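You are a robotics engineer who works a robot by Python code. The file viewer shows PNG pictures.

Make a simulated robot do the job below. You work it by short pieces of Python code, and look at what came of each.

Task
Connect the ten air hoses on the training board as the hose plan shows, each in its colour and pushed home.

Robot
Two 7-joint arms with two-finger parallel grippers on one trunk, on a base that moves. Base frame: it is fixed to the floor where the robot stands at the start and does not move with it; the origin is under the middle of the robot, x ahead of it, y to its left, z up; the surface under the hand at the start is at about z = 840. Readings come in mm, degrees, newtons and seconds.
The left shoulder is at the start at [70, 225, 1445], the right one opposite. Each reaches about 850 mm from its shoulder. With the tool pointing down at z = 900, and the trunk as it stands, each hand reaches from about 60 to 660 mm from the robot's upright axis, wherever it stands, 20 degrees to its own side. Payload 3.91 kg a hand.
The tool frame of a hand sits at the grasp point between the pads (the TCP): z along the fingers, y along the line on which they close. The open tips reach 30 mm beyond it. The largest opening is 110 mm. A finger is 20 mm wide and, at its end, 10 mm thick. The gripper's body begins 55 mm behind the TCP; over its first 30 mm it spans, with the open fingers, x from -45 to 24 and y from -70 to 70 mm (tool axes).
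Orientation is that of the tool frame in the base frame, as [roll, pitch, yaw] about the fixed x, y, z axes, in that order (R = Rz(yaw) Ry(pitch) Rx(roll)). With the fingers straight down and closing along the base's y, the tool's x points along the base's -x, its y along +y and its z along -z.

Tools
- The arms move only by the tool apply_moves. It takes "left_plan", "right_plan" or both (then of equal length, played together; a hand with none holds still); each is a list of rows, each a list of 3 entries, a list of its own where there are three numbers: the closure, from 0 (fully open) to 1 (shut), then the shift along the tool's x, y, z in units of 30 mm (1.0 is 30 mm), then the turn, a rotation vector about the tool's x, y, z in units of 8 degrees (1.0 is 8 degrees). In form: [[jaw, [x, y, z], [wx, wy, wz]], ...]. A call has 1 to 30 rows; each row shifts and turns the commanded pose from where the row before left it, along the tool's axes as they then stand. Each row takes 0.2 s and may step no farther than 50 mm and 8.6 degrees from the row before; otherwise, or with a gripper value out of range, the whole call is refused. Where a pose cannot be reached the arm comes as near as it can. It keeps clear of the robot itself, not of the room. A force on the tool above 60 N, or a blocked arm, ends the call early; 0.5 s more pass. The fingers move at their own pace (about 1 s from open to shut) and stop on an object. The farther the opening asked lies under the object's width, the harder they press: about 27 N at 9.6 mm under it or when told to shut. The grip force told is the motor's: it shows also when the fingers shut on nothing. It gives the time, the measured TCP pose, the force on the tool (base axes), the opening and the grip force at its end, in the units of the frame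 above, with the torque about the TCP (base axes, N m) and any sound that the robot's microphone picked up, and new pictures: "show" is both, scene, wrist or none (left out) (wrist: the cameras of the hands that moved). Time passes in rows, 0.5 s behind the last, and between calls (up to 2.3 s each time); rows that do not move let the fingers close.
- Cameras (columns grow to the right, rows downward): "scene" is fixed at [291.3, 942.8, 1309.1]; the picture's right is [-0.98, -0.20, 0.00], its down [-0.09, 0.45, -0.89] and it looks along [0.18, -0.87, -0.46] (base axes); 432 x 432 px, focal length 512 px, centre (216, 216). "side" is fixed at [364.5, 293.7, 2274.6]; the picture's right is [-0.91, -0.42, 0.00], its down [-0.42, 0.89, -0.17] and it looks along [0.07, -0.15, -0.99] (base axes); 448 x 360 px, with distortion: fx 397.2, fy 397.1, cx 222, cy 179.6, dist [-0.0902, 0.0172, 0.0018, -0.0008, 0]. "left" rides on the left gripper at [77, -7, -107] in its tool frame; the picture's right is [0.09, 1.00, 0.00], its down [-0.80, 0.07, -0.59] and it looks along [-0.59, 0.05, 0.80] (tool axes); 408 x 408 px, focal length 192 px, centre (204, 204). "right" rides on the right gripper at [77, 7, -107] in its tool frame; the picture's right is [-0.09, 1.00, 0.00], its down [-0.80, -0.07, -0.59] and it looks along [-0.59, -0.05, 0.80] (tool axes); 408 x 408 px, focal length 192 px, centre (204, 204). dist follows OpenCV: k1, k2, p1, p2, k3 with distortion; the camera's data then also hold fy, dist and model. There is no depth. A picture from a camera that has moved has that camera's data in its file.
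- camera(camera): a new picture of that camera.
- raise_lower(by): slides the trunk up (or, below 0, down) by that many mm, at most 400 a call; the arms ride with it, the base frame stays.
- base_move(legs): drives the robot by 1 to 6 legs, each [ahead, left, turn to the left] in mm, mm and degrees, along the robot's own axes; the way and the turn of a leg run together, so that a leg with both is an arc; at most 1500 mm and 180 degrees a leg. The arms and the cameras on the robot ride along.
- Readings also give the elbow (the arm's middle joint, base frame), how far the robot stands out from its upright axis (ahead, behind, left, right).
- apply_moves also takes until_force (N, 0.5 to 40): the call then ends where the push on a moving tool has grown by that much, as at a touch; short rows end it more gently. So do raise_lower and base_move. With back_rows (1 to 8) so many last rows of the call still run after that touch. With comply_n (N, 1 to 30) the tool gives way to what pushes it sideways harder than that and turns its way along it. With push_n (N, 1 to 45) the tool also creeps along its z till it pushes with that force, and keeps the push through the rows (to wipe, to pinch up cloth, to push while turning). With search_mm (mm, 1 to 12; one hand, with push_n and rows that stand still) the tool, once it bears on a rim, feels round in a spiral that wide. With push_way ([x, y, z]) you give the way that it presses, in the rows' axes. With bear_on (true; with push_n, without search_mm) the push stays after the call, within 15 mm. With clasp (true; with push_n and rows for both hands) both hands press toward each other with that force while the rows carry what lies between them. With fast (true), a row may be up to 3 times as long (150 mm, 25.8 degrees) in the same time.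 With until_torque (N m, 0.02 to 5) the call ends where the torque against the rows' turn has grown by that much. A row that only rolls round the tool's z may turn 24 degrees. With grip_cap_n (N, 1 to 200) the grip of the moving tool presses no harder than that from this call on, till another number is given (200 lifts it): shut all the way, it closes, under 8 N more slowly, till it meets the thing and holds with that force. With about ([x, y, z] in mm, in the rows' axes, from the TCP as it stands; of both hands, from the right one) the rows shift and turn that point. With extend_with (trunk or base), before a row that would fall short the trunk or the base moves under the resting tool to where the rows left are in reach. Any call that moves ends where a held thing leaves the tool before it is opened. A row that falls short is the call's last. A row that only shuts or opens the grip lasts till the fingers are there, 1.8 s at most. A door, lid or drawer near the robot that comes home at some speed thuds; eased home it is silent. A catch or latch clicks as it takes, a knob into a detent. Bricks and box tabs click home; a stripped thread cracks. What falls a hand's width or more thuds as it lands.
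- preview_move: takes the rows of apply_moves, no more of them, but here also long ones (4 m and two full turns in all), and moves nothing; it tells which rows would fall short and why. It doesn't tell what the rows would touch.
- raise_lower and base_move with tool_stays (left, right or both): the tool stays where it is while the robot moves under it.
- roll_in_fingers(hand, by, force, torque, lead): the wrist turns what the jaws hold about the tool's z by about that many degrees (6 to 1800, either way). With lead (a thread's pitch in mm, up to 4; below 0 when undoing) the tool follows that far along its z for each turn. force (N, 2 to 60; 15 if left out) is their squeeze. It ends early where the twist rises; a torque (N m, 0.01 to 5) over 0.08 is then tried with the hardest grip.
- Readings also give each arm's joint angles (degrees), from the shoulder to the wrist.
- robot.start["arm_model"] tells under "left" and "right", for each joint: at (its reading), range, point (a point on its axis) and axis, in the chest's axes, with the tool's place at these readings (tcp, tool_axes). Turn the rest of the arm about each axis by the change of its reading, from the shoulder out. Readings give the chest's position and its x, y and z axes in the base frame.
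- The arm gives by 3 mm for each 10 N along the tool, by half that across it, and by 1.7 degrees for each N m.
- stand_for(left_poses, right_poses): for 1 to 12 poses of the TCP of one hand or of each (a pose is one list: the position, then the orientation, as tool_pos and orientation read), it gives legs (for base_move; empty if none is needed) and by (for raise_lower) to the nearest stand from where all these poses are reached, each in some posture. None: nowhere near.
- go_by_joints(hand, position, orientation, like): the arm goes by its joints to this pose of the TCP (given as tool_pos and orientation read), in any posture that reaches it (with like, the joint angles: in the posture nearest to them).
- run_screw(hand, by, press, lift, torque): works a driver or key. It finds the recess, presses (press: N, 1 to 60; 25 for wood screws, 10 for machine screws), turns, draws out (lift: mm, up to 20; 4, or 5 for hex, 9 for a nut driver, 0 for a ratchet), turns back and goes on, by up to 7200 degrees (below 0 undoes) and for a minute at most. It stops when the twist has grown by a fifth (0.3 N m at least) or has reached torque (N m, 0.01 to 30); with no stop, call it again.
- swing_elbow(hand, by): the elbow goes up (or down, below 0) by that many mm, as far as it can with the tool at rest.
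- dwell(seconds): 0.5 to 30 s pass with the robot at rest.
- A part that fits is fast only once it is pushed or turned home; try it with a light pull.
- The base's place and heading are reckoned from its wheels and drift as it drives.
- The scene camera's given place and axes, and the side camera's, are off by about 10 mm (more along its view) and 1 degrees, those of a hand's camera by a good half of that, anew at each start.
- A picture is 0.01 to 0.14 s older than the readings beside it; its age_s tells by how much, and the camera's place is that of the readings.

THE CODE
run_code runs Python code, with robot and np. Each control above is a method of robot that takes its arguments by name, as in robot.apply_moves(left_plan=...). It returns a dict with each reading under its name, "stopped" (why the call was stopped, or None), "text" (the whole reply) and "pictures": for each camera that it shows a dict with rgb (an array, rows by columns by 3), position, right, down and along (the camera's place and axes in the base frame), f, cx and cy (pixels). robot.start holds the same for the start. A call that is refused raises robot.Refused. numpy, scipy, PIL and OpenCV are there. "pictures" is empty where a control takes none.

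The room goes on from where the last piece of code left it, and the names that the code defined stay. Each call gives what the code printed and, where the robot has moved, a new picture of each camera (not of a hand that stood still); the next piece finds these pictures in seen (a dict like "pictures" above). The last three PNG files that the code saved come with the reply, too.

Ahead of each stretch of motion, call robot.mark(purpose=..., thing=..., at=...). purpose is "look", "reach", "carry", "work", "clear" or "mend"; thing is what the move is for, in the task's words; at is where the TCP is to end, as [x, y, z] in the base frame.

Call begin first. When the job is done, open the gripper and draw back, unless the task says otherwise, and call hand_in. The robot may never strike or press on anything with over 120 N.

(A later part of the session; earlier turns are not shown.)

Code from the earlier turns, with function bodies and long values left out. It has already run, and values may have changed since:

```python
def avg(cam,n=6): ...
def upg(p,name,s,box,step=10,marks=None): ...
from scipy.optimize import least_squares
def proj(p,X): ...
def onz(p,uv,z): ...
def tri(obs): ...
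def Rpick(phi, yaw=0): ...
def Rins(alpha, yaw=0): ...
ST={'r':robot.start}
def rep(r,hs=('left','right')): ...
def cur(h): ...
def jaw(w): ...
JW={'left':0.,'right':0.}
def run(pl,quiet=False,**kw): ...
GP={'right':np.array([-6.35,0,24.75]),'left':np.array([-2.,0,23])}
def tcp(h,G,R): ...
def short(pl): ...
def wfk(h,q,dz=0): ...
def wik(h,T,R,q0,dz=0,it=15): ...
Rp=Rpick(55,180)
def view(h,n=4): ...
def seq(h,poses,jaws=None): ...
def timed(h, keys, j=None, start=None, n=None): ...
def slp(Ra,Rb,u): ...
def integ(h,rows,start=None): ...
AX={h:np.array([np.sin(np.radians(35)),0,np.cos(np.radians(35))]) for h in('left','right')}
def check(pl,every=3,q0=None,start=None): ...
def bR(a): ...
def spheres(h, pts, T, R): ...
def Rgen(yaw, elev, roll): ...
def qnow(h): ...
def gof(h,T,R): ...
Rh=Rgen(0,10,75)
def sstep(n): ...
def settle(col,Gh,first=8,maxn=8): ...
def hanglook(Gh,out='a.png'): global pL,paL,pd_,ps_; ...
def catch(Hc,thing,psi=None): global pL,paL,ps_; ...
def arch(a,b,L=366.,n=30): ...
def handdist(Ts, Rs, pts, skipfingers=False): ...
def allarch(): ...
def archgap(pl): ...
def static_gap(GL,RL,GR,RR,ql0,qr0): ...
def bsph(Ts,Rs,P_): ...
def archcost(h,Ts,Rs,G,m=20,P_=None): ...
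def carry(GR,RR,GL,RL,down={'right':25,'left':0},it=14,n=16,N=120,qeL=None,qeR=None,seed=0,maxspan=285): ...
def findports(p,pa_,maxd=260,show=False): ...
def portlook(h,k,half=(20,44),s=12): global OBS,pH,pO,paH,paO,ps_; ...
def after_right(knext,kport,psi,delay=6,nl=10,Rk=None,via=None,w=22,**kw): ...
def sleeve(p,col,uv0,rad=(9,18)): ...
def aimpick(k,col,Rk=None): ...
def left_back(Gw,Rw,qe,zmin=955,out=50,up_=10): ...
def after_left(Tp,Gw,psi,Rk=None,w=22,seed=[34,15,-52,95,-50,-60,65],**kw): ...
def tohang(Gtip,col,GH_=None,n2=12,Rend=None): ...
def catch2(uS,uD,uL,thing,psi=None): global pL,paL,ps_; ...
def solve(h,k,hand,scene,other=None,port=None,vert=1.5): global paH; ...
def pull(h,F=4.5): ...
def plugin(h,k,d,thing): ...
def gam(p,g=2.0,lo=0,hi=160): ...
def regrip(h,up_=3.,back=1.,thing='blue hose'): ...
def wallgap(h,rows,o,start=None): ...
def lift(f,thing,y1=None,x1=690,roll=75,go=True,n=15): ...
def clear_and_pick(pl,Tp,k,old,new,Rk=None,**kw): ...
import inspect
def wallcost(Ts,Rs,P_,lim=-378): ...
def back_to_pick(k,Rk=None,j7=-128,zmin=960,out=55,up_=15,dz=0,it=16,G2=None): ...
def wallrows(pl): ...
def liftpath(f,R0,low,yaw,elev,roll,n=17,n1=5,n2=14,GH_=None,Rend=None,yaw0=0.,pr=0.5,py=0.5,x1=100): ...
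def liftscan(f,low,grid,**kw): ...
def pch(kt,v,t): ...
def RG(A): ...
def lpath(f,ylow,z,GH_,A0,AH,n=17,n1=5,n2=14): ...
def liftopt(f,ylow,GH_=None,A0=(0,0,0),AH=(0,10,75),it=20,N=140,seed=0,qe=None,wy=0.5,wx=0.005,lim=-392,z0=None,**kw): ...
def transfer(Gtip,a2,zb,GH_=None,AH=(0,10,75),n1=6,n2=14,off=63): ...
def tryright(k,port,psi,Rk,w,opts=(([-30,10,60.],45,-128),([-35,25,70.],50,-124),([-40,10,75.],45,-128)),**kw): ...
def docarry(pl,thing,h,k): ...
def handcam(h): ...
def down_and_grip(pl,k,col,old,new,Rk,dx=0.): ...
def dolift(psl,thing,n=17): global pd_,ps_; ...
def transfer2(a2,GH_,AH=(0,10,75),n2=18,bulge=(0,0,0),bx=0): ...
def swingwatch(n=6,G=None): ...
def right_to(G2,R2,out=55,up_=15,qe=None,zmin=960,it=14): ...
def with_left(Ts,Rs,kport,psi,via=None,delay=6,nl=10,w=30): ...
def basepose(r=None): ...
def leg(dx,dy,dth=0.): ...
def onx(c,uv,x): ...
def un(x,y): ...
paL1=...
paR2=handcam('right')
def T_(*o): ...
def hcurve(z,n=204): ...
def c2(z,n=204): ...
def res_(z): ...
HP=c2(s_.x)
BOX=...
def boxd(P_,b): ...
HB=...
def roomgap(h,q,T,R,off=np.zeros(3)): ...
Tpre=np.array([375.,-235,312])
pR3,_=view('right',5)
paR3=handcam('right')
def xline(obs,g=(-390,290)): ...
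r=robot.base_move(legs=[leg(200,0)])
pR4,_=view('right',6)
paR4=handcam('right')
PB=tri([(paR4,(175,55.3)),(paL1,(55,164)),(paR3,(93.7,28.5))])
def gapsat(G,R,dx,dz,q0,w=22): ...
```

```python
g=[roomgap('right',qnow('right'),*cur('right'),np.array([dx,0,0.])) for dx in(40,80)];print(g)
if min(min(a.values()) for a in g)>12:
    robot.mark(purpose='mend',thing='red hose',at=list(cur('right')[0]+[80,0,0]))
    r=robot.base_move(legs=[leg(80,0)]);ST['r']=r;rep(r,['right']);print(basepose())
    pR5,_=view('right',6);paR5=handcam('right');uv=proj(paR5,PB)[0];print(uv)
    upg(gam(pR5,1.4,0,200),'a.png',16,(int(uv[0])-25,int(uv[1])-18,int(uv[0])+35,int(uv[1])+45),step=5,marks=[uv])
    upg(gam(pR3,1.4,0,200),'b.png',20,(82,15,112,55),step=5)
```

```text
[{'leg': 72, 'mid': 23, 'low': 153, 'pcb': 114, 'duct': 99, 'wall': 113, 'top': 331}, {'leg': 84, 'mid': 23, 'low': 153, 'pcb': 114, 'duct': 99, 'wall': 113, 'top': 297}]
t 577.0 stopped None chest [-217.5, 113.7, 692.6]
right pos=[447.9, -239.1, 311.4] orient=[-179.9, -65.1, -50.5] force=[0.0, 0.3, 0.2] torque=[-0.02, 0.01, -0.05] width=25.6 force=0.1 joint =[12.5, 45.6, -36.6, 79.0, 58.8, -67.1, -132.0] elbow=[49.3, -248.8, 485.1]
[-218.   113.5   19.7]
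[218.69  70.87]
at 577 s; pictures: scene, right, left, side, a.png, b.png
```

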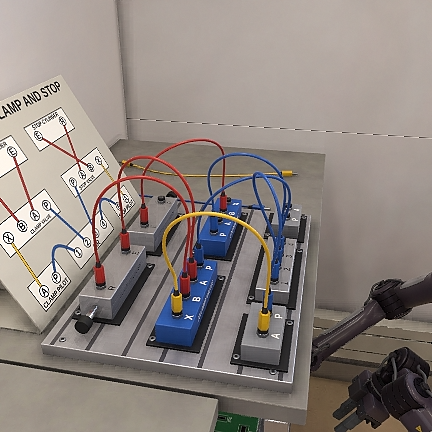

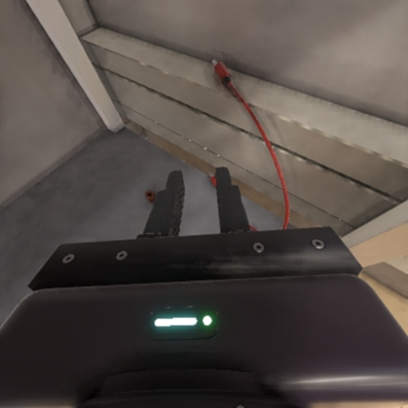

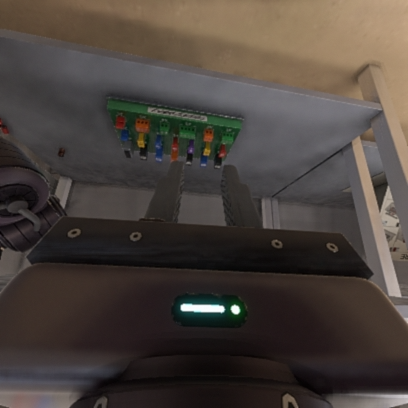

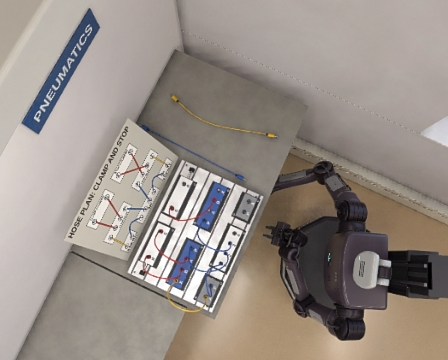

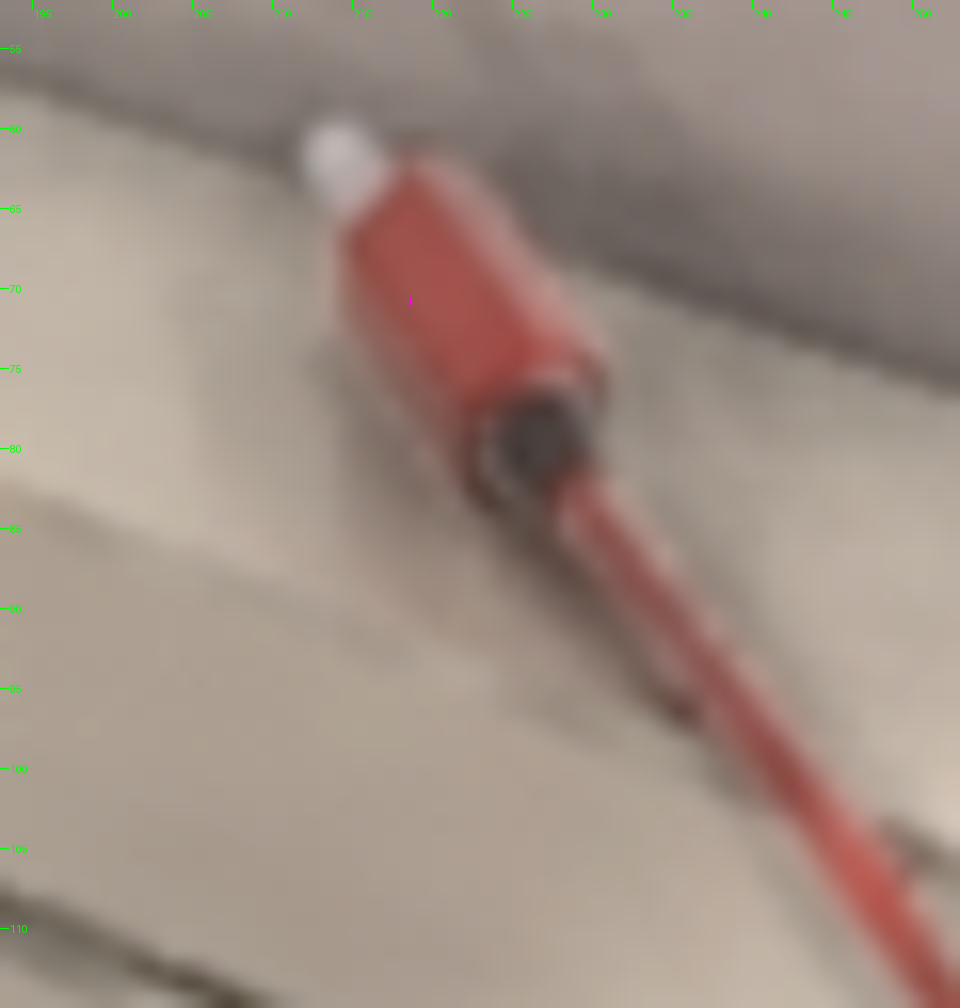

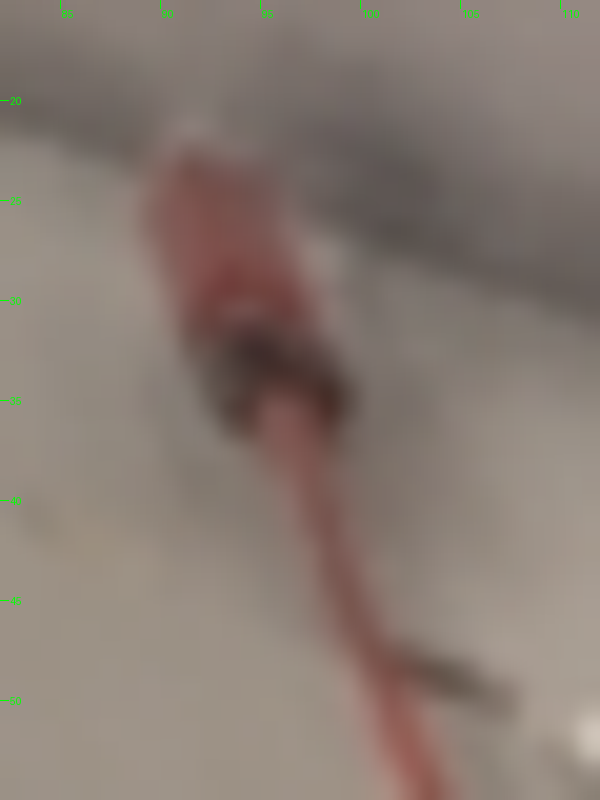

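```python
def fitB(obs,g,free=()):
    def P_(z,s): a,e=np.radians(z[3:5]);return z[:3]+s*np.array([np.cos(a)*np.cos(e),np.sin(a)*np.cos(e),np.sin(e)])
    def f_(z):
        o=[]
        for c,ss in obs:
            k=[i for i,cc in enumerate(free) if cc is c];d=z[5+3*k[0]:8+3*k[0]] if k else 0
            for s,u in ss: o+=list((proj(c,P_(z,s)+d)[0]-u)/0.4)
        return np.r_[o,z[5:]/3.]
    s_=least_squares(f_,np.r_[g,-32,8,np.zeros(3*len(free))]);print(s_.x.round(1),s_.fun.round(1));return s_.x
OB=[(paR5,[(25,(213.8,61.3)),(-12.6,(226.3,78.8)),(-20,(229,82.5))]),(paR4,[(25,(169.4,46.8)),(-12.6,(178.5,61.5)),(-20,(180,64.7))]),(paR3,[(-12.6,(95.3,33.0)),(25,(91,21.5))])]
zB=fitB(OB,PB,free=(paR4,paR3));PB=zB[:3]
RB=Rgen(-47,11,0);aB=RB@AX['right'];G1=PB-aB*[1,1,0]*42+[0,0,20]
pl=timed('right',[(9,tcp('right',G1,RB),RB,jaw(23))]);o=check(pl);print(short(pl))
for x,p_ in list(zip(o['right'],integ('right',pl['right_plan'])))[::2]: print(roomgap('right',x[0],*p_))
```

```text
[ 542.6 -404.2  294.6  -30.     5.9    2.9    1.2    1.3    0.2    0.3    2. ] [-0.6 -0.4  0.2  0.1  0.2  0.2  0.  -0.6 -0.4  0.4  0.5  0.3 -0.7 -0.7  0.8  0.8  1.   0.4  0.4  0.1  0.1  0.7]
right end q [   7.   47.  -11.   70.   28.  -50. -122.] min margin [ 72.  69. 113.  65.  28.  49.  41.] err 0.0 elbow y min -266 z min 482 end elbow [  34. -266.  489.]
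(9, 'every row is in reach')
{'leg': 76, 'mid': 23, 'low': 154, 'pcb': 118, 'duct': 90, 'wall': 110, 'top': 299}
{'leg': 65, 'mid': 18, 'low': 158, 'pcb': 137, 'duct': 65, 'wall': 103, 'top': 302}
{'leg': 52, 'mid': 12, 'low': 165, 'pcb': 163, 'duct': 33, 'wall': 72, 'top': 303}
{'leg': 40, 'mid': 7, 'low': 170, 'pcb': 189, 'duct': 19, 'wall': 40, 'top': 303}
{'leg': 40, 'mid': 4, 'low': 173, 'pcb': 203, 'duct': 22, 'wall': 23, 'top': 303}
at 577 s; pictures: scene, side
```

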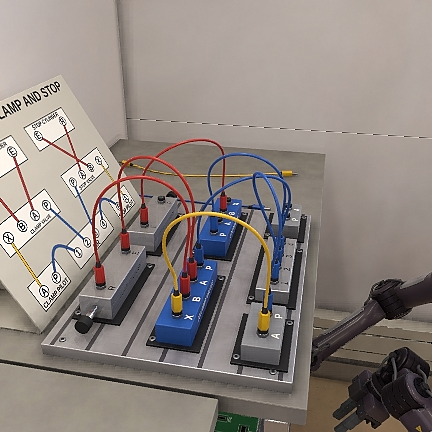

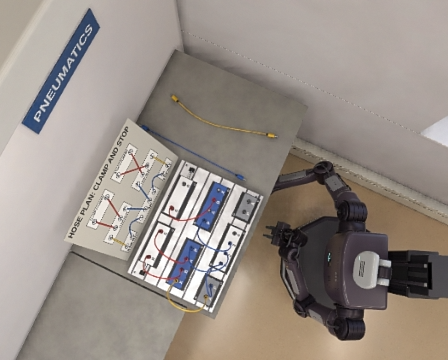

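```python
RB=Rgen(-46,9,0);aH=np.array([np.cos(np.radians(30)),-np.sin(np.radians(30)),0]);G1=PB-aH*42+[0,0,9]
T1=tcp('right',G1,RB);T=cur('right')[0]
pl=timed('right',[(5,(T+T1)/2+[0,0,3],slp(cur('right')[1],RB,.7),jaw(26)),(11,T1,RB)]);o=check(pl);print(short(pl))
gs=[roomgap('right',x[0],*p_) for x,p_ in zip(o['right'],integ('right',pl['right_plan']))];print({k:min(g[k] for g in gs) for k in gs[0]})
robot.mark(purpose='mend',thing='red hose',at=list(T1));r=run(pl)
pR6,_=view('right',6);paR6=handcam('right');uv=proj(paR6,PB)[0];print(uv)
upg(gam(pR6,1.4,0,200),'a.png',9,(150,110,260,215),step=5,marks=[uv])
```

```text
right end q [   4.   47.   -6.   70.   23.  -49. -122.] min margin [ 69.  69. 113.  64.  28.  49.  41.] err 0.0 elbow y min -269 z min 482 end elbow [  23. -269.  486.]
(11, 'every row is in reach')
{'leg': 27, 'mid': 12, 'low': 153, 'pcb': 119, 'duct': 11, 'wall': 13, 'top': 300}
t 579.6 stopped None chest [-217.3, 113.4, 692.3]
right pos=[492.3, -369.8, 323.7] orient=[-179.5, -63.7, -46.4] force=[-0.4, 0.3, -0.8] torque=[0.0, 0.02, 0.03] width=25.6 force=0.2 joint =[4.0, 46.7, -6.3, 70.1, 23.0, -48.6, -121.1] elbow=[25.6, -268.5, 488.1]
  | right joints allow a turn about the tool's z of: [200.0, -160.0]
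[187.72 161.76]
at 580 s; pictures: scene, right, side, a.png
```

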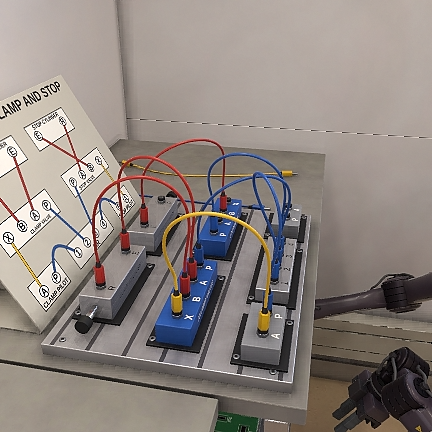

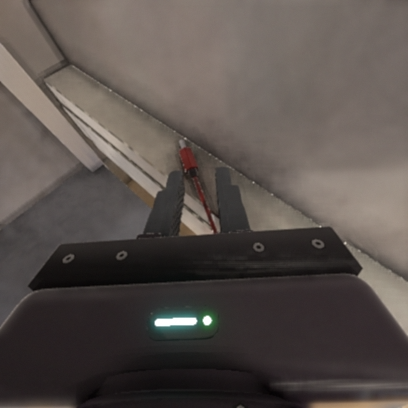

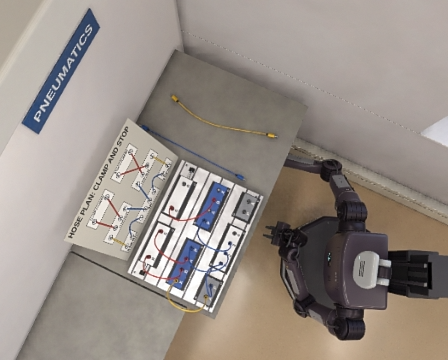

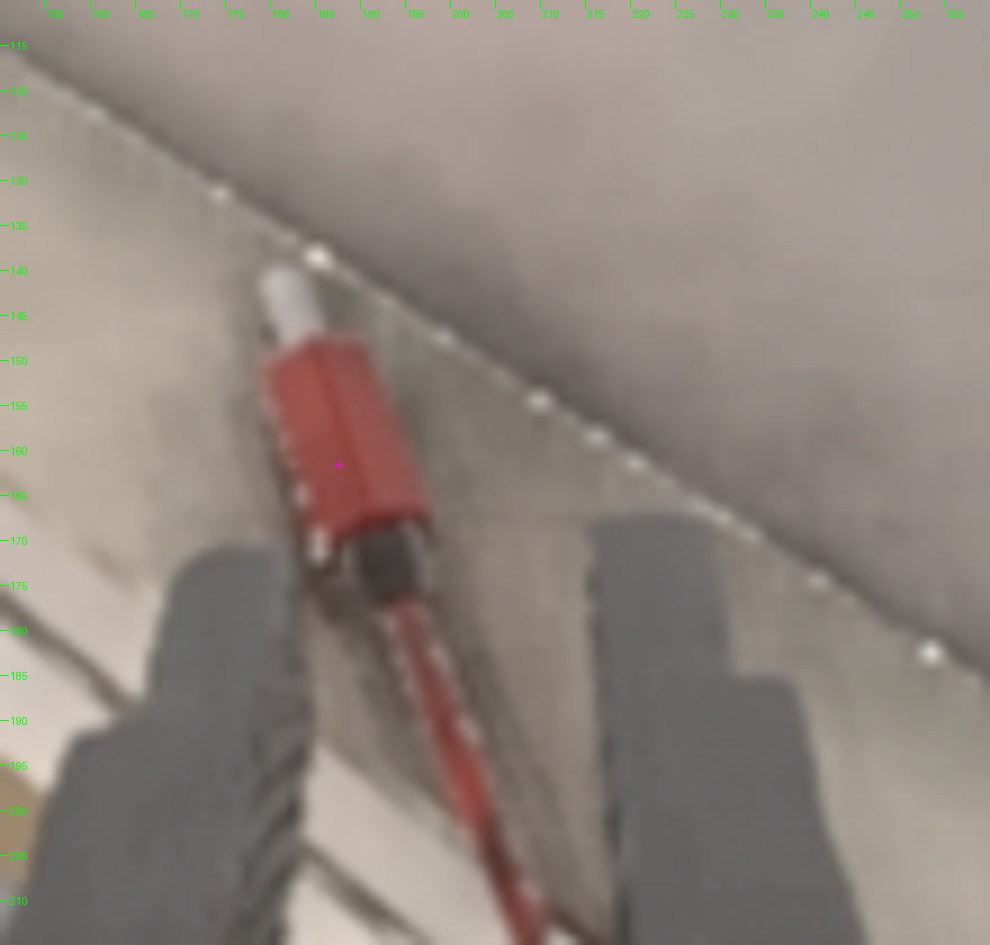

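```python
OB2=[(paR6,[(25,(181,140.5)),(-12.6,(191.7,170.2)),(-20,(194,176.3))])]+OB
zB=fitB(OB2,PB,free=(paR4,paR3));PB=zB[:3]
print('wall line',xline([(paR6,(174.5,131.3)),(paR6,(210,154.5)),(paR6,(253.5,182.5)),(paR5,(195,57.3)),(paR5,(230,69)),(paR5,(253,76.3))]))
print('front edge',xline([(paR6,(185,193)),(paR6,(205,206)),(paR5,(195,82.5)),(paR5,(219,93)),(paR5,(251,105))]))
print([onz(paR6,u,287.5).round(1) for u in((174.5,131.3),(210,154.5),(253.5,182.5))])
T,R=cur('right')
for back in(4,6,8):
    Tg=tcp('right',PB-aH*back,R)
    for w in(22,):
        c=np.array([Tg+R@np.array([x,s*(w/2+t),z]) for s in(-1,1) for x,t,z in((10,10,30),(10,7,30),(10,15,13))]+[Tg+R@np.array([24,s*70,-55]) for s in(-1,1)]);print(back,w,c[:,1].round(1))
```

```text
[ 545.1 -407.1  292.9  -30.     6.3    3.2    1.5    1.4    1.1    1.5    2.7] [ 0.3  0.5  0.8  0.1  0.8  0.6 -1.1 -0.7 -0.8 -0.4 -0.9 -0.3  0.2 -0.6 -0.4  0.4  0.5  0.3 -0.6 -0.6  0.8  0.7  1.1  0.5  0.5  0.4  0.5  0.9]
wall line (array([-429.5,  286.5]), array([ 0.8, -0. , -0.7,  0.5, -0.2, -0.3]))
front edge (array([-380.6,  286.3]), array([-0.9,  0.9,  1.1, -0.4, -0.5]))
[array([ 589.8, -430. ,  287.5]), array([ 535.5, -428.9,  287.5]), array([ 481.2, -428.2,  287.5])]
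4 22 [-398.7 -400.8 -384.3 -427.9 -425.8 -420.5 -314.5 -411.8]
6 22 [-397.7 -399.8 -383.3 -426.9 -424.8 -419.5 -313.5 -410.8]
8 22 [-396.7 -398.8 -382.3 -425.9 -423.8 -418.5 -312.5 -409.8]
at 580 s; pictures: none, as the robot has not moved
```

```python
RB=Rgen(-46,7.5,0);Gg=PB-aH*5;G0=gof('right',*cur('right'));R0=cur('right')[1]
ps=[(tcp('right',G0+(Gg+[0,0,1.5]-G0)*np.array([u,u,min(1,u*1.2)]),slp(R0,RB,u)),slp(R0,RB,u)) for u in np.linspace(0,1,9)[1:]]
pl=seq('right',ps,[jaw(26)]*2+[jaw(22.5)]*6);o=check(pl);gs=[roomgap('right',x[0],*p_) for x,p_ in zip(o['right'],ps)];print({k:min(g[k] for g in gs) for k in gs[0]})
robot.mark(purpose='mend',thing='red hose',at=list(ps[-1][0]));r=run(pl,until_force=3)
p,_=view('right',5);T,R=cur('right');print(gof('right',T,R),Gg)
upg(gam(p,1.4,0,200),'a.png',10,(160,135,245,225),step=5,marks=proj(handcam('right'),np.array([T+R@(GP['right']+AX['right']*s) for s in(25.4,12.6,0,-12.6)])))
```

```text
right end q [  15.   45.   -9.   56.   18.  -43. -122.] min margin [ 71.  68. 138.  54.  62.  67.  50.] err 0.0 elbow y min -267 z min 486 end elbow [  61. -248.  489.]
{'leg': 17, 'mid': 11, 'low': 154, 'pcb': 212, 'duct': 2, 'wall': 0, 'top': 294}
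t 582.3 stopped None chest [-217.2, 113.4, 692.3]
right pos=[526.0, -390.1, 315.4] orient=[-179.9, -63.0, -46.1] force=[0.5, -0.1, 0.2] torque=[-0.01, 0.0, 0.0] width=22.7 force=0.1 joint =[15.0, 45.2, -9.6, 56.5, 18.5, -42.8, -121.0] elbow=[61.8, -249.4, 490.6]
  | right joints allow a turn about the tool's z of: [360.0, -160.0]
[ 539.7  -404.27  296.82] [ 540.75 -404.6   292.86]
at 582 s; pictures: scene, right, side, a.png
```

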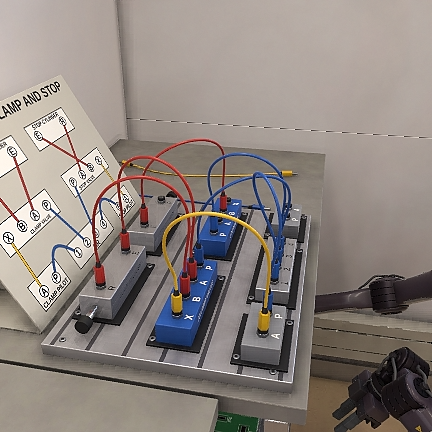

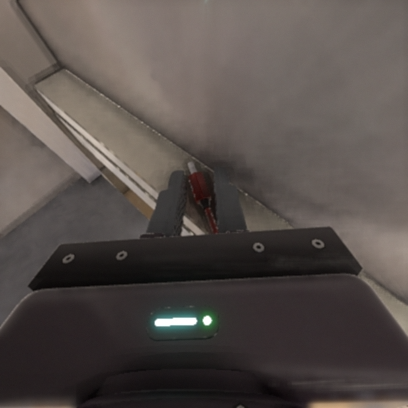

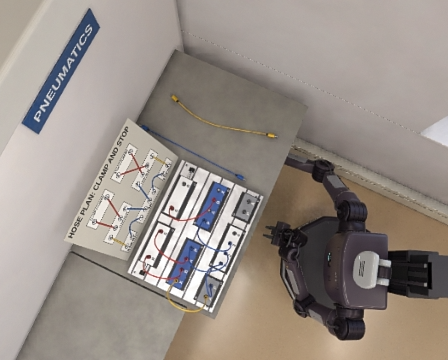

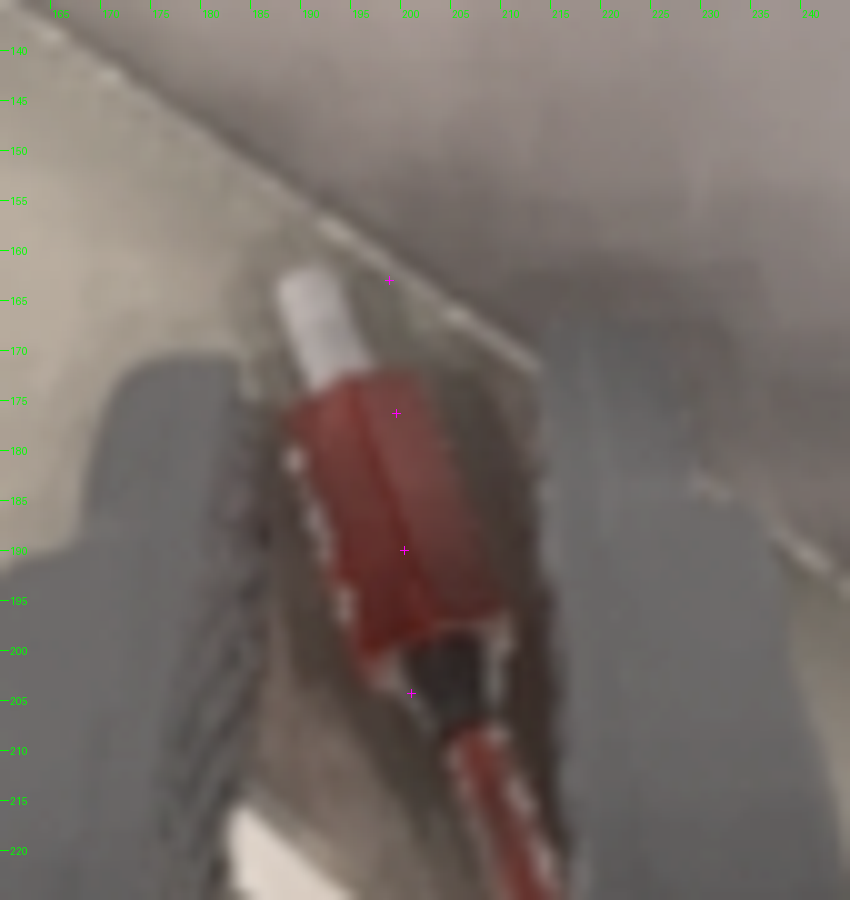

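```python
T,R=cur('right');Tp=T+[0,0,-4.5]
ps=[(Tp+[0,0,z],R) for z in (2.5,1,-0.5,-2,-3.5)];ps+=[(ps[-1][0]+[0,0,0.7],R)]*2
robot.mark(purpose='mend',thing='red hose',at=list(Tp))
r=run(seq('right',ps,[JW['right']]*5+[jaw(18),1.0]),until_force=3,back_rows=2)
p,_=view('right',5);T,R=cur('right');print(gof('right',T,R))
upg(gam(p,1.4,0,200),'a.png',10,(160,135,245,225),step=5,marks=proj(handcam('right'),np.array([T+R@(GP['right']+AX['right']*s) for s in(25.4,12.6,0,-12.6)])))
```

```text
t 585.1 stopped None chest [-217.2, 113.4, 692.3]
right pos=[526.3, -392.3, 311.5] orient=[179.9, -62.9, -45.8] force=[-0.2, 0.6, -0.5] torque=[0.0, 0.0, 0.01] width=11.2 force=26.9 joint =[15.1, 45.3, -9.7, 55.9, 18.1, -42.3, -120.8] elbow=[61.8, -249.4, 490.6]
  | right joints allow a turn about the tool's z of: [360.0, -160.0]
  | a touch in row 5; it went on from row 6
[ 539.99 -406.44  292.89]
at 585 s; pictures: scene, right, side, a.png
```

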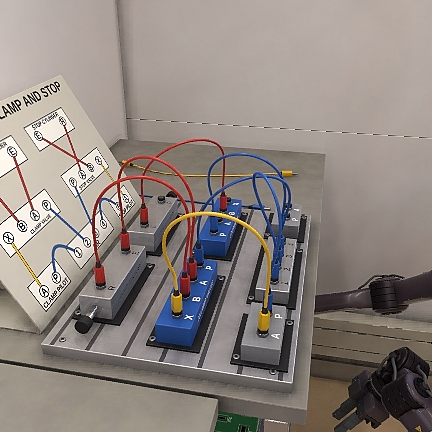

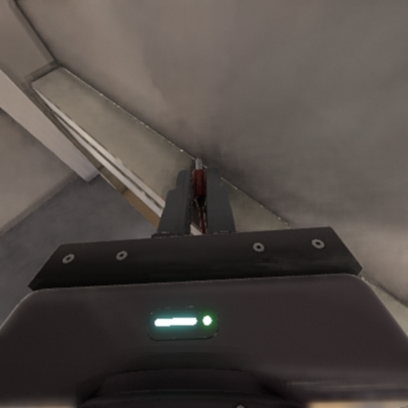

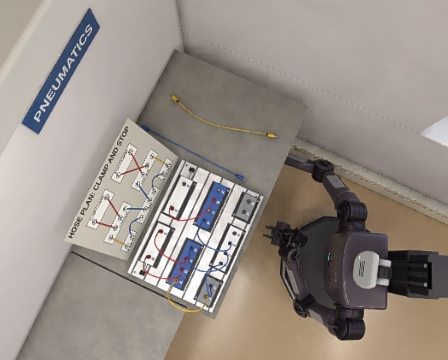

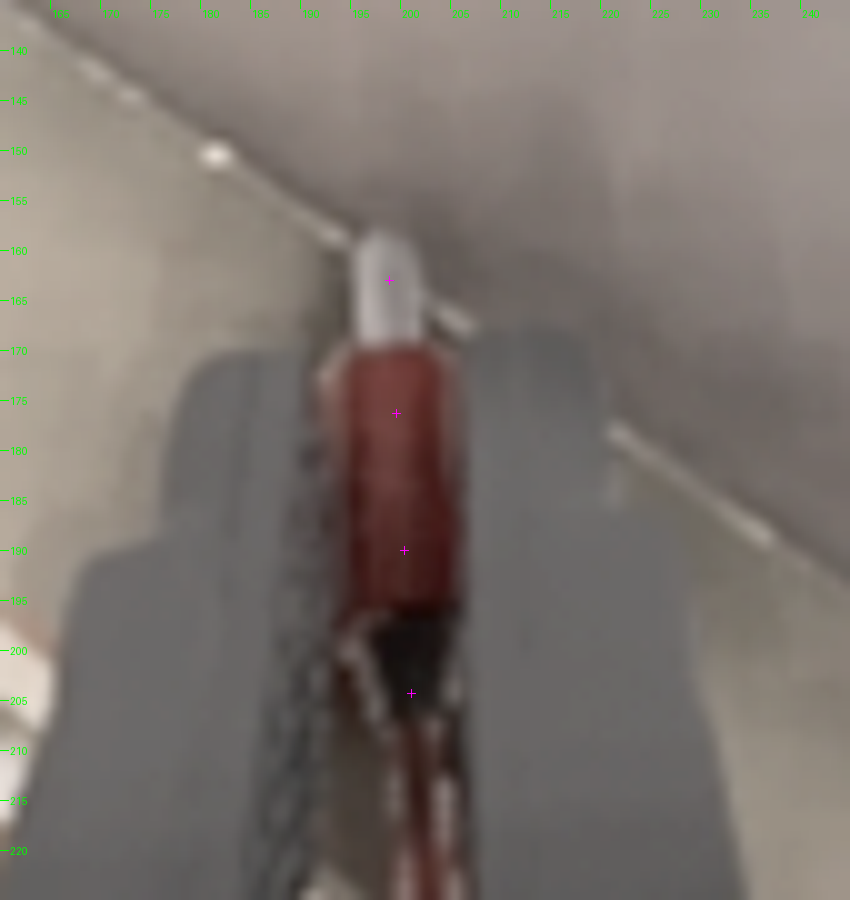

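```python
T,R=cur('right');Tout=np.array([445.,-250,314])
pl=timed('right',[(2,T+[-5,7,5],R),(6,T+[-42,52,5],R),(12,Tout,Rgen(-46,9,0))]);o=check(pl);print(short(pl))
gs=[roomgap('right',x[0],*p_) for x,p_ in zip(o['right'],integ('right',pl['right_plan']))];print({k:min(g[k] for g in gs[2:]) for k in gs[0]},gs[-1])
if min(g['mid'] for g in gs)>7 and min(g['leg'] for g in gs)>10:
    robot.mark(purpose='mend',thing='red hose',at=list(Tout));r=run(pl)
    p,_=view('right',3);upg(gam(p,1.4,0,200),'a.png',3,(0,0,408,260));pL,_=view('left',3);upg(gam(pL,1.5,10,150),'b.png',5,(0,40,200,230))
```

```text
STEP TOO BIG right 20.7 28.45
right end q [ -60.   99.   16.   79.   -5.   18. -172.] min margin [  6.  48. 129.  55.  58.  63.   0.] err 7.4 elbow y min -357 z min 484 end elbow [  69. -338.  697.]
(12, 'right hand would fall short: row 12 (row 12: joint 3, 7 at its end (1 is at the shoulder); short by 2.0 mm and 4.0 degrees; another posture of the arm reaches the last pose; with extend_with the robot looks for a place from which the rows are in reach)')
{'leg': -50, 'mid': -50, 'low': 129, 'pcb': 170, 'duct': 5, 'wall': 5, 'top': 161} {'leg': -50, 'mid': -50, 'low': 135, 'pcb': 183, 'duct': 51, 'wall': 25, 'top': 161}
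at 585 s; pictures: scene, side
```

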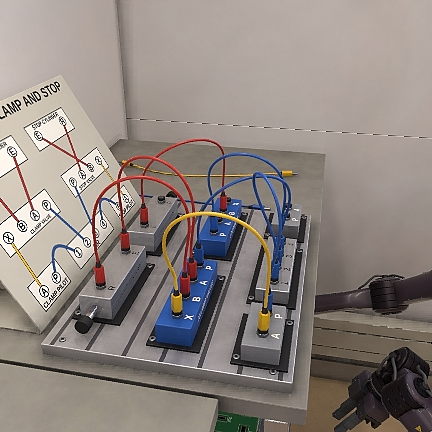

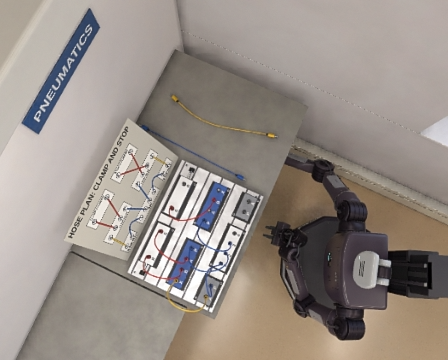

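```python
import types
mine='G0 G1 PA PB HP HB OB T_ c2 pts cams NS BOX Pt Rt_ Tg fw Tpre DX un onx leg S_ f low res zb psl qH PC CH RG pch CH0 STAND0 A_all A_9 Rk T1 G2 T R R0 RB aB aH Gg c w back g gs uv an t0 s_ o a b_ q e p r d k G Gs Gh Gc Gw_ Tw TR GR qr qr0 q1 q2 P_ im Q tc best buf n ok sz Tout Ts Rs ps z yaw el dx dz psi psr seed p0 nm x i v h L'.split()
def names(co):
    import dis;s={i.argval for i in dis.get_instructions(co) if i.opname=='LOAD_GLOBAL'}
    for c_ in co.co_consts:
        if isinstance(c_,types.CodeType): s|=names(c_)
    return s
for n_,fn in list(globals().items()):
    if isinstance(fn,types.FunctionType) and fn.__code__.co_filename.startswith('code'):
        u=names(fn.__code__)&set(mine)
        if u: print(n_,fn.__code__.co_filename,u)
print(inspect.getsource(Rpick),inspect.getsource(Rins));print(Rp.round(3))
```

```text
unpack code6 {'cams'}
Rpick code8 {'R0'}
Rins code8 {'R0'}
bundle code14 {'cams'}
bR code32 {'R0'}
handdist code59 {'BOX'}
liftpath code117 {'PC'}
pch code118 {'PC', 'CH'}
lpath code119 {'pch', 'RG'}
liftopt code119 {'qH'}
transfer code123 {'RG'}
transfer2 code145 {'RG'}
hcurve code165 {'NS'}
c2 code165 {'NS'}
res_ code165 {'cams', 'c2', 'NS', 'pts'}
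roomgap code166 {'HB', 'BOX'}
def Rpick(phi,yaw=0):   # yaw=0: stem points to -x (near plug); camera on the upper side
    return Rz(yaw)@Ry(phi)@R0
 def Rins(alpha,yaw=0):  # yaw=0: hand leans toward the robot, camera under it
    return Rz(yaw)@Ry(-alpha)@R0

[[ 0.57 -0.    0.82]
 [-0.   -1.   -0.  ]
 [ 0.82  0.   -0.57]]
at 585 s; pictures: none, as the robot has not moved
```

```python
R0=np.diag([-1.,1,-1]);print(np.abs(Rpick(55,180)-Rp).max(),np.abs(Rgen(0,10,75)-Rh).max())
ROOM=BOX
def roomgap(h,q,T,R,off=np.zeros(3)):
    s_=spheres(h,wfk(h,q)[2],T,R);k=list(range(12))+[15,16,17];Pp=np.vstack([s_[0][k],T+HB@R.T])+off;rr=np.r_[s_[1][k],np.zeros(len(HB))]
    return {n:int((boxd(Pp,b)-rr).min()) for n,b in ROOM.items()}
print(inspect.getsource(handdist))
import linecache
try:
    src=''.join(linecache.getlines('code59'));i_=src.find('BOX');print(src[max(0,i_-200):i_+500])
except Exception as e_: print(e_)
```

```text
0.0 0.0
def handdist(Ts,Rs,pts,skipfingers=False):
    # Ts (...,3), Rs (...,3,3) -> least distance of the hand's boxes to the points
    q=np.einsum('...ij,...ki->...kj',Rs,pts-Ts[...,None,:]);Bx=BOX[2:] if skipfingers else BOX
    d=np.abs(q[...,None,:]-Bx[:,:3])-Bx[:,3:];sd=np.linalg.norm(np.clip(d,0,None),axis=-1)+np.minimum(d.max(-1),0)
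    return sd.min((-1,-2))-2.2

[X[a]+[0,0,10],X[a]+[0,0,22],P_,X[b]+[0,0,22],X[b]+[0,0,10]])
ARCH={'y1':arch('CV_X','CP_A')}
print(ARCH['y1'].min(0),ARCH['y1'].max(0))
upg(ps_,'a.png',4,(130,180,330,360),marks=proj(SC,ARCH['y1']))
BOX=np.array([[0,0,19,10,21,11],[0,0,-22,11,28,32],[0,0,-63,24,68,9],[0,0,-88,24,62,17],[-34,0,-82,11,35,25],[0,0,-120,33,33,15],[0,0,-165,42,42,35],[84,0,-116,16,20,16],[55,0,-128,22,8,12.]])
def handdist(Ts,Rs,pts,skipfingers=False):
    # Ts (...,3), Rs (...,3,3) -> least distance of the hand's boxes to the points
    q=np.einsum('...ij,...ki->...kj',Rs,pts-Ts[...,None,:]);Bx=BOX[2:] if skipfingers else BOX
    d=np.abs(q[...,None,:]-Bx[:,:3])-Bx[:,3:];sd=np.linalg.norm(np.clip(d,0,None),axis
at 585 s; pictures: none, as the robot has not moved
```

```python
BOX=np.array([[0,0,19,10,21,11],[0,0,-22,11,28,32],[0,0,-63,24,68,9],[0,0,-88,24,62,17],[-34,0,-82,11,35,25],[0,0,-120,33,33,15],[0,0,-165,42,42,35],[84,0,-116,16,20,16],[55,0,-128,22,8,12.]])
T,R=cur('right');Tout=np.array([445.,-250,314])
pl=timed('right',[(2,T+[-5,7,5],R),(6,T+[-42,52,5],R),(12,Tout,Rgen(-46,9,0))]);o=check(pl);pv=short(pl);print(pv)
gs=[roomgap('right',x[0],*p_) for x,p_ in zip(o['right'],integ('right',pl['right_plan']))];print({k:min(g[k] for g in gs[2:]) for k in gs[0]},gs[-1])
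if min(g['mid'] for g in gs)>7 and min(g['leg'] for g in gs)>10 and 'every row' in pv[1]:
    robot.mark(purpose='mend',thing='red hose',at=list(Tout));r=run(pl)
    p,_=view('right',3);upg(gam(p,1.4,0,200),'a.png',3,(0,0,408,260));pL,_=view('left',3);upg(gam(pL,1.5,10,150),'b.png',5,(0,40,200,230))
```

```text
right end q [   5.   48.  -29.   84.   49.  -64. -127.] min margin [ 68.  69. 118.  55.  35.  51.  45.] err 0.0 elbow y min -272 z min 484 end elbow [  27. -269.  487.]
(12, 'every row is in reach')
{'leg': 26, 'mid': 14, 'low': 154, 'pcb': 123, 'duct': 5, 'wall': 5, 'top': 300} {'leg': 66, 'mid': 20, 'low': 154, 'pcb': 123, 'duct': 87, 'wall': 92, 'top': 303}
t 588.1 stopped None chest [-215.7, 113.2, 690.3]
right pos=[443.6, -247.1, 314.3] orient=[179.4, -63.8, -45.9] force=[0.4, -0.4, -0.5] torque=[-0.01, 0.05, 0.02] width=11.2 force=27.2 joint =[6.1, 49.1, -30.3, 84.4, 48.7, -65.3, -126.3] elbow=[31.1, -266.4, 489.8]
  | right joints allow a turn about the tool's z of: [220.0, -190.0]
at 588 s; pictures: scene, right, side, a.png, b.png
```

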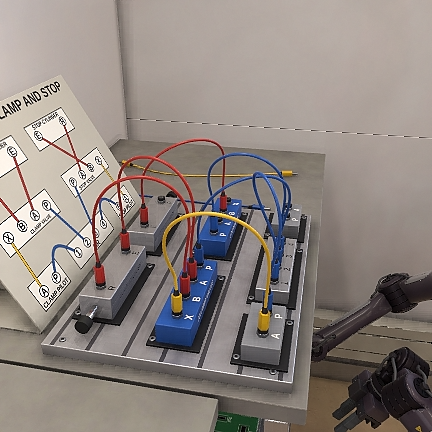

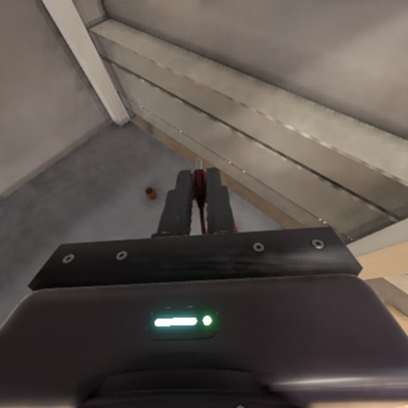

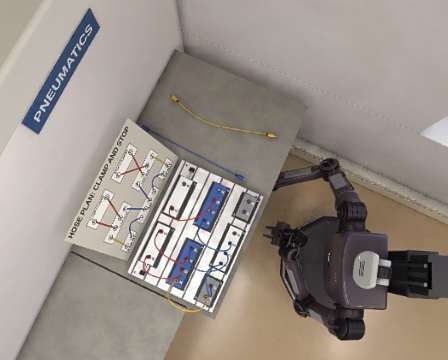

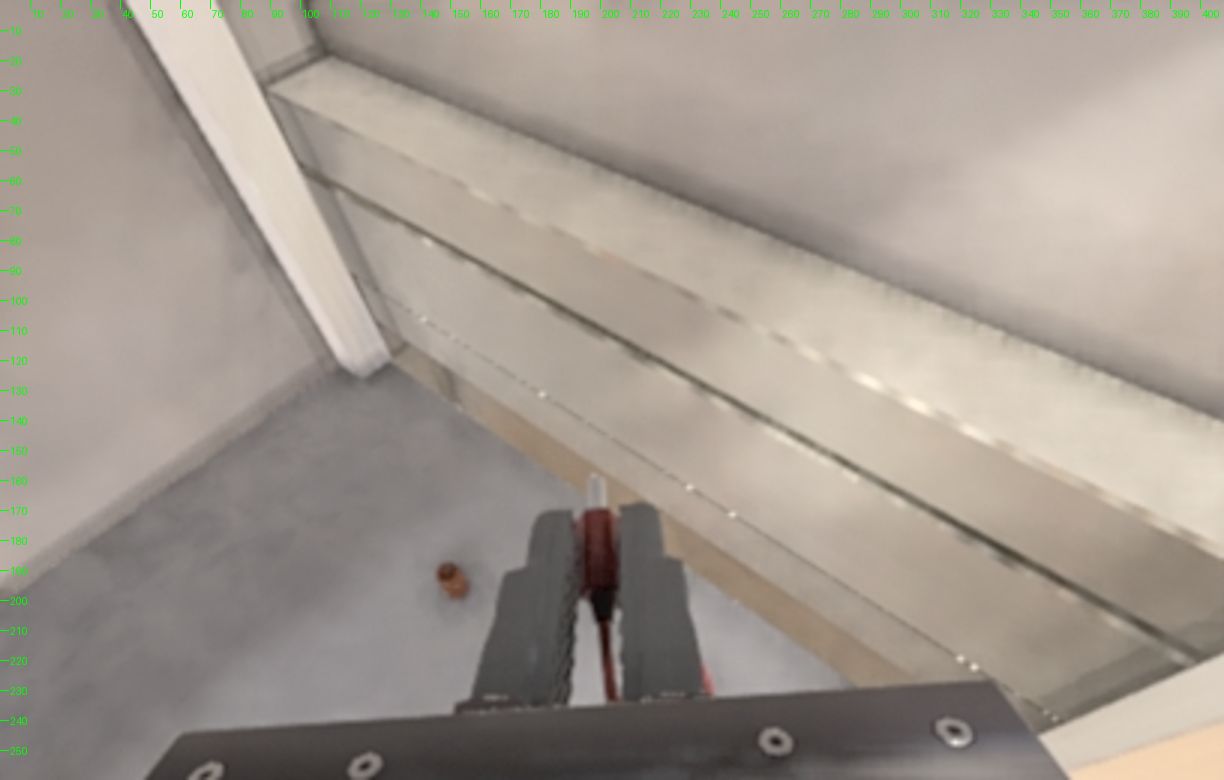

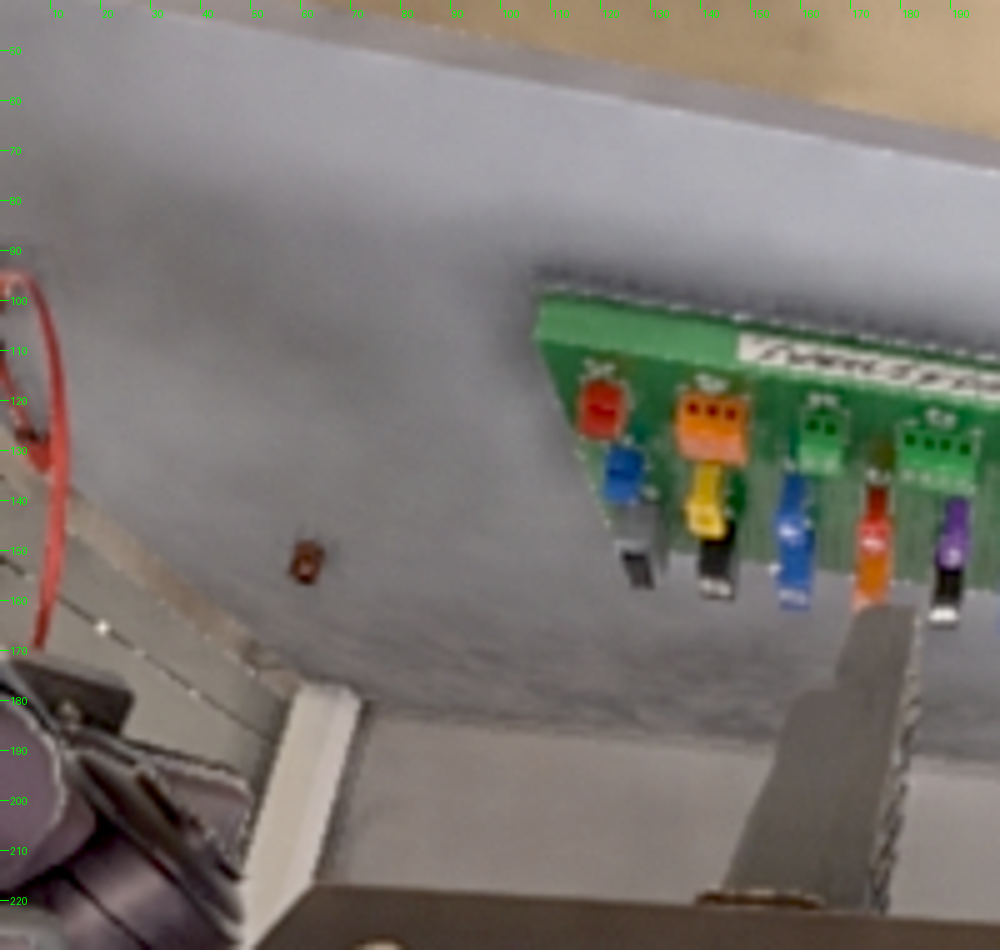

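```python
print(min(min(roomgap('right',qnow('right'),*cur('right'),np.array([-dx,0,0.])).values()) for dx in range(0,250,20)))
robot.mark(purpose='mend',thing='red hose',at=list(cur('right')[0]+[-240,0,0]))
r=robot.base_move(legs=[leg(-242,0)]);ST['r']=r;rep(r,['right']);print(basepose())
pL,_=view('left',4);paL=handcam('left');upg(gam(pL,1.5,10,150),'b.png',6,(0,60,200,230));ps_=avg('scene',3);upg(ps_,'a.png',6,(280,280,432,432))
```

```text
19
t 590.7 stopped None chest [-455.8, 115.0, 691.3]
right pos=[206.0, -247.9, 314.7] orient=[179.5, -63.8, -46.1] force=[-0.1, -0.4, 1.0] torque=[0.02, 0.02, -0.01] width=11.2 force=27.1 joint =[6.1, 49.0, -30.2, 84.2, 48.6, -65.1, -126.2] elbow=[-211.5, -267.0, 490.1]
[-457.6  117.4   19.2]
at 591 s; pictures: scene, right, left, side, b.png, a.png
```

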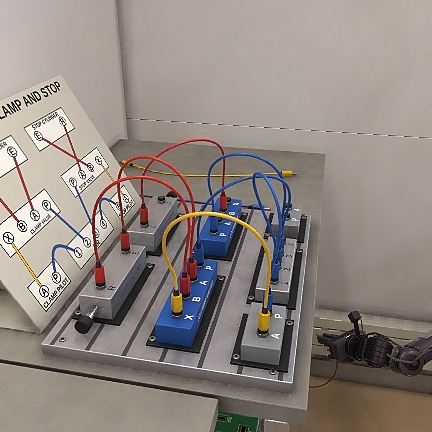

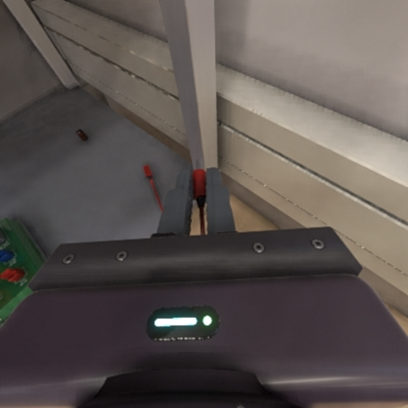

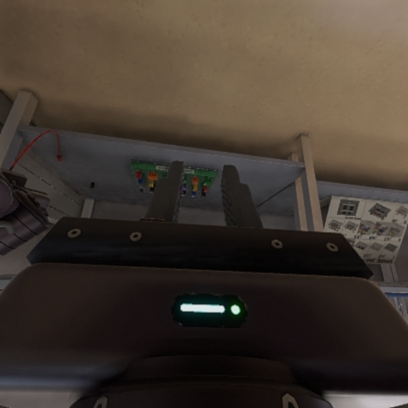

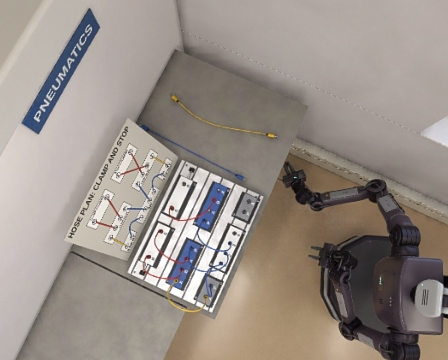

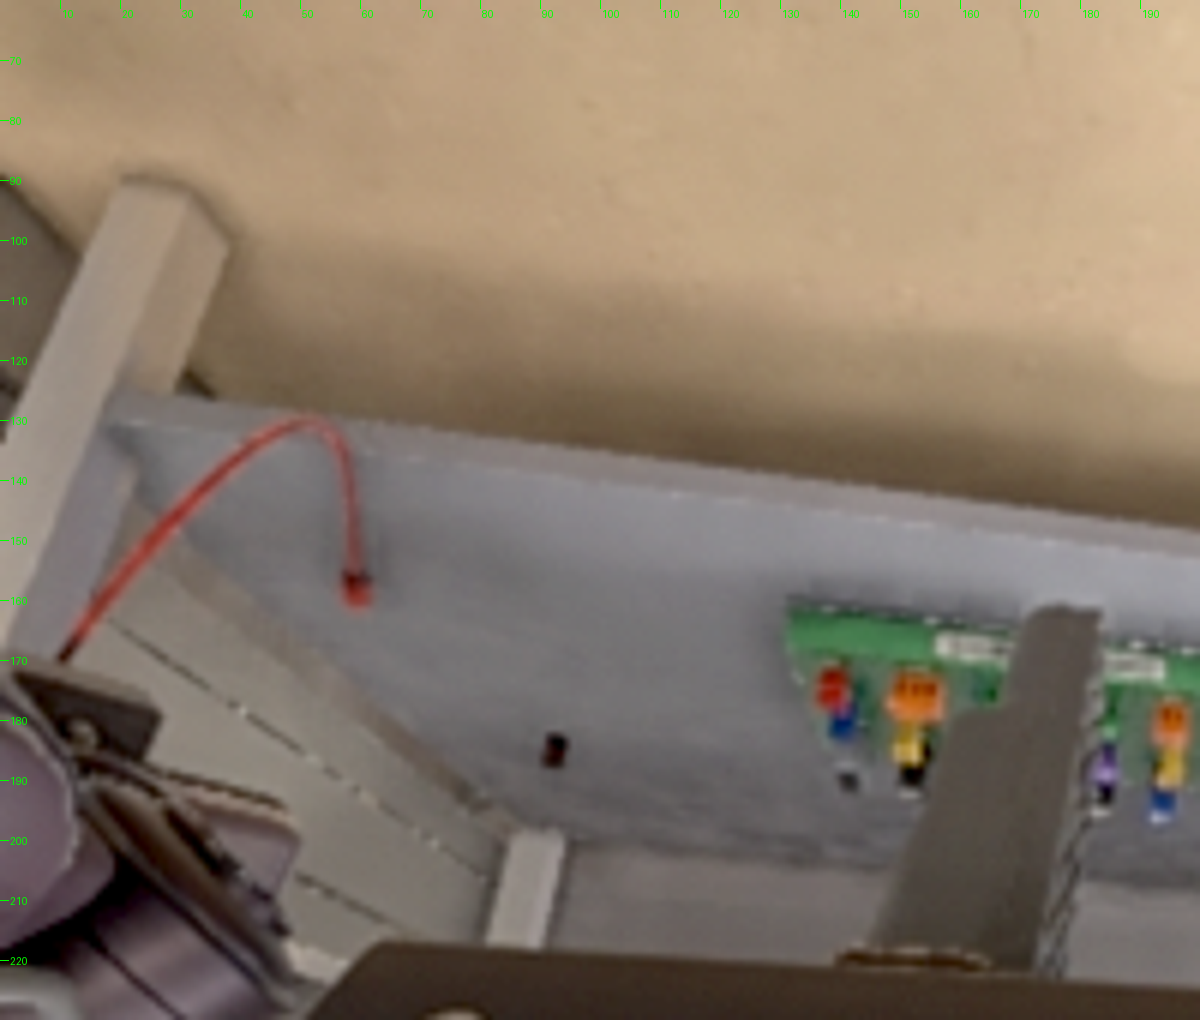

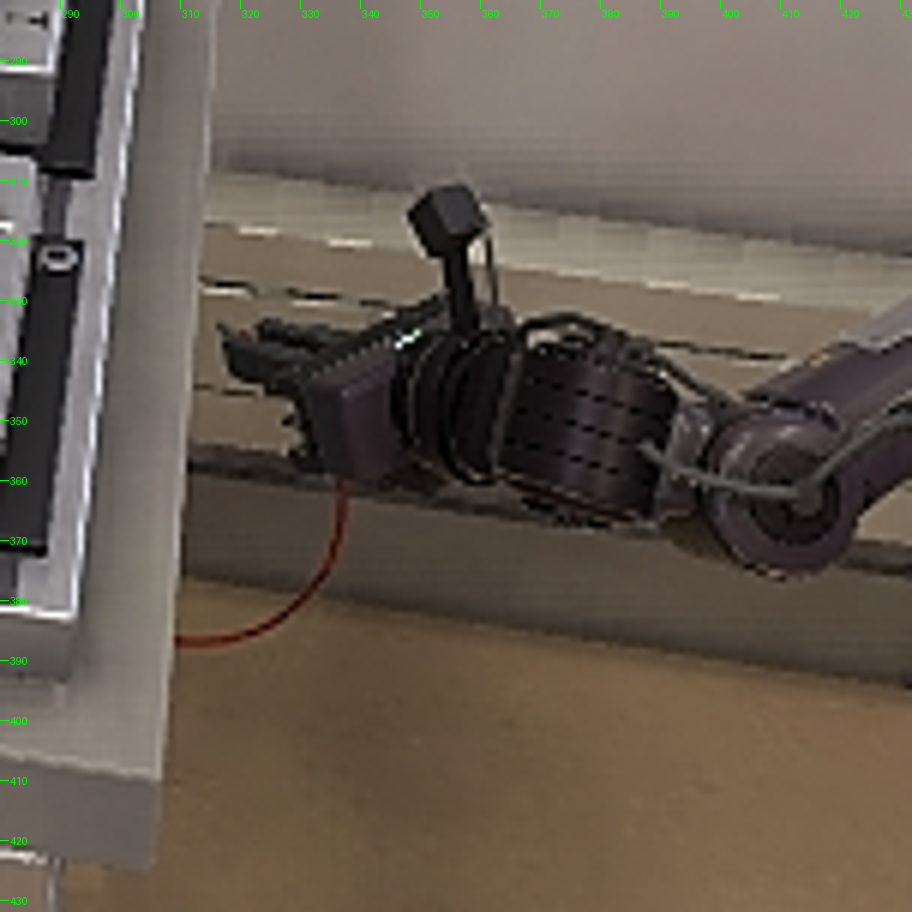

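```python
robot.mark(purpose='mend',thing='red hose',at=list(cur('right')[0]+[0,0,400]))
r=robot.raise_lower(by=400);ST['r']=r;rep(r,['right'])
def watch(cam,box,n=6,name='a.png',s=6):
    ims=np.array([robot.camera(camera=cam)['pictures'][cam]['rgb'] for k in range(n)]).astype(float)
    red=ims[...,0]-(ims[...,1]+ims[...,2])/2;i=red.argmax(0);im=np.take_along_axis(ims,i[None,...,None].repeat(3,3),0)[0].astype(np.uint8);upg(im,name,s,box)
watch('scene',(280,180,432,400),n=8,s=5)
```

```text
t 596.0 stopped None chest [-454.7, 115.2, 1092.0]
right pos=[206.8, -249.6, 712.8] orient=[179.5, -63.8, -46.1] force=[1.1, -0.1, 0.1] torque=[0.0, -0.02, 0.02] width=11.2 force=27.1 joint =[5.9, 48.9, -30.2, 84.3, 48.9, -65.0, -126.4] elbow=[-208.6, -269.0, 889.3]
at 598 s; pictures: scene, right, left, side, a.png
```

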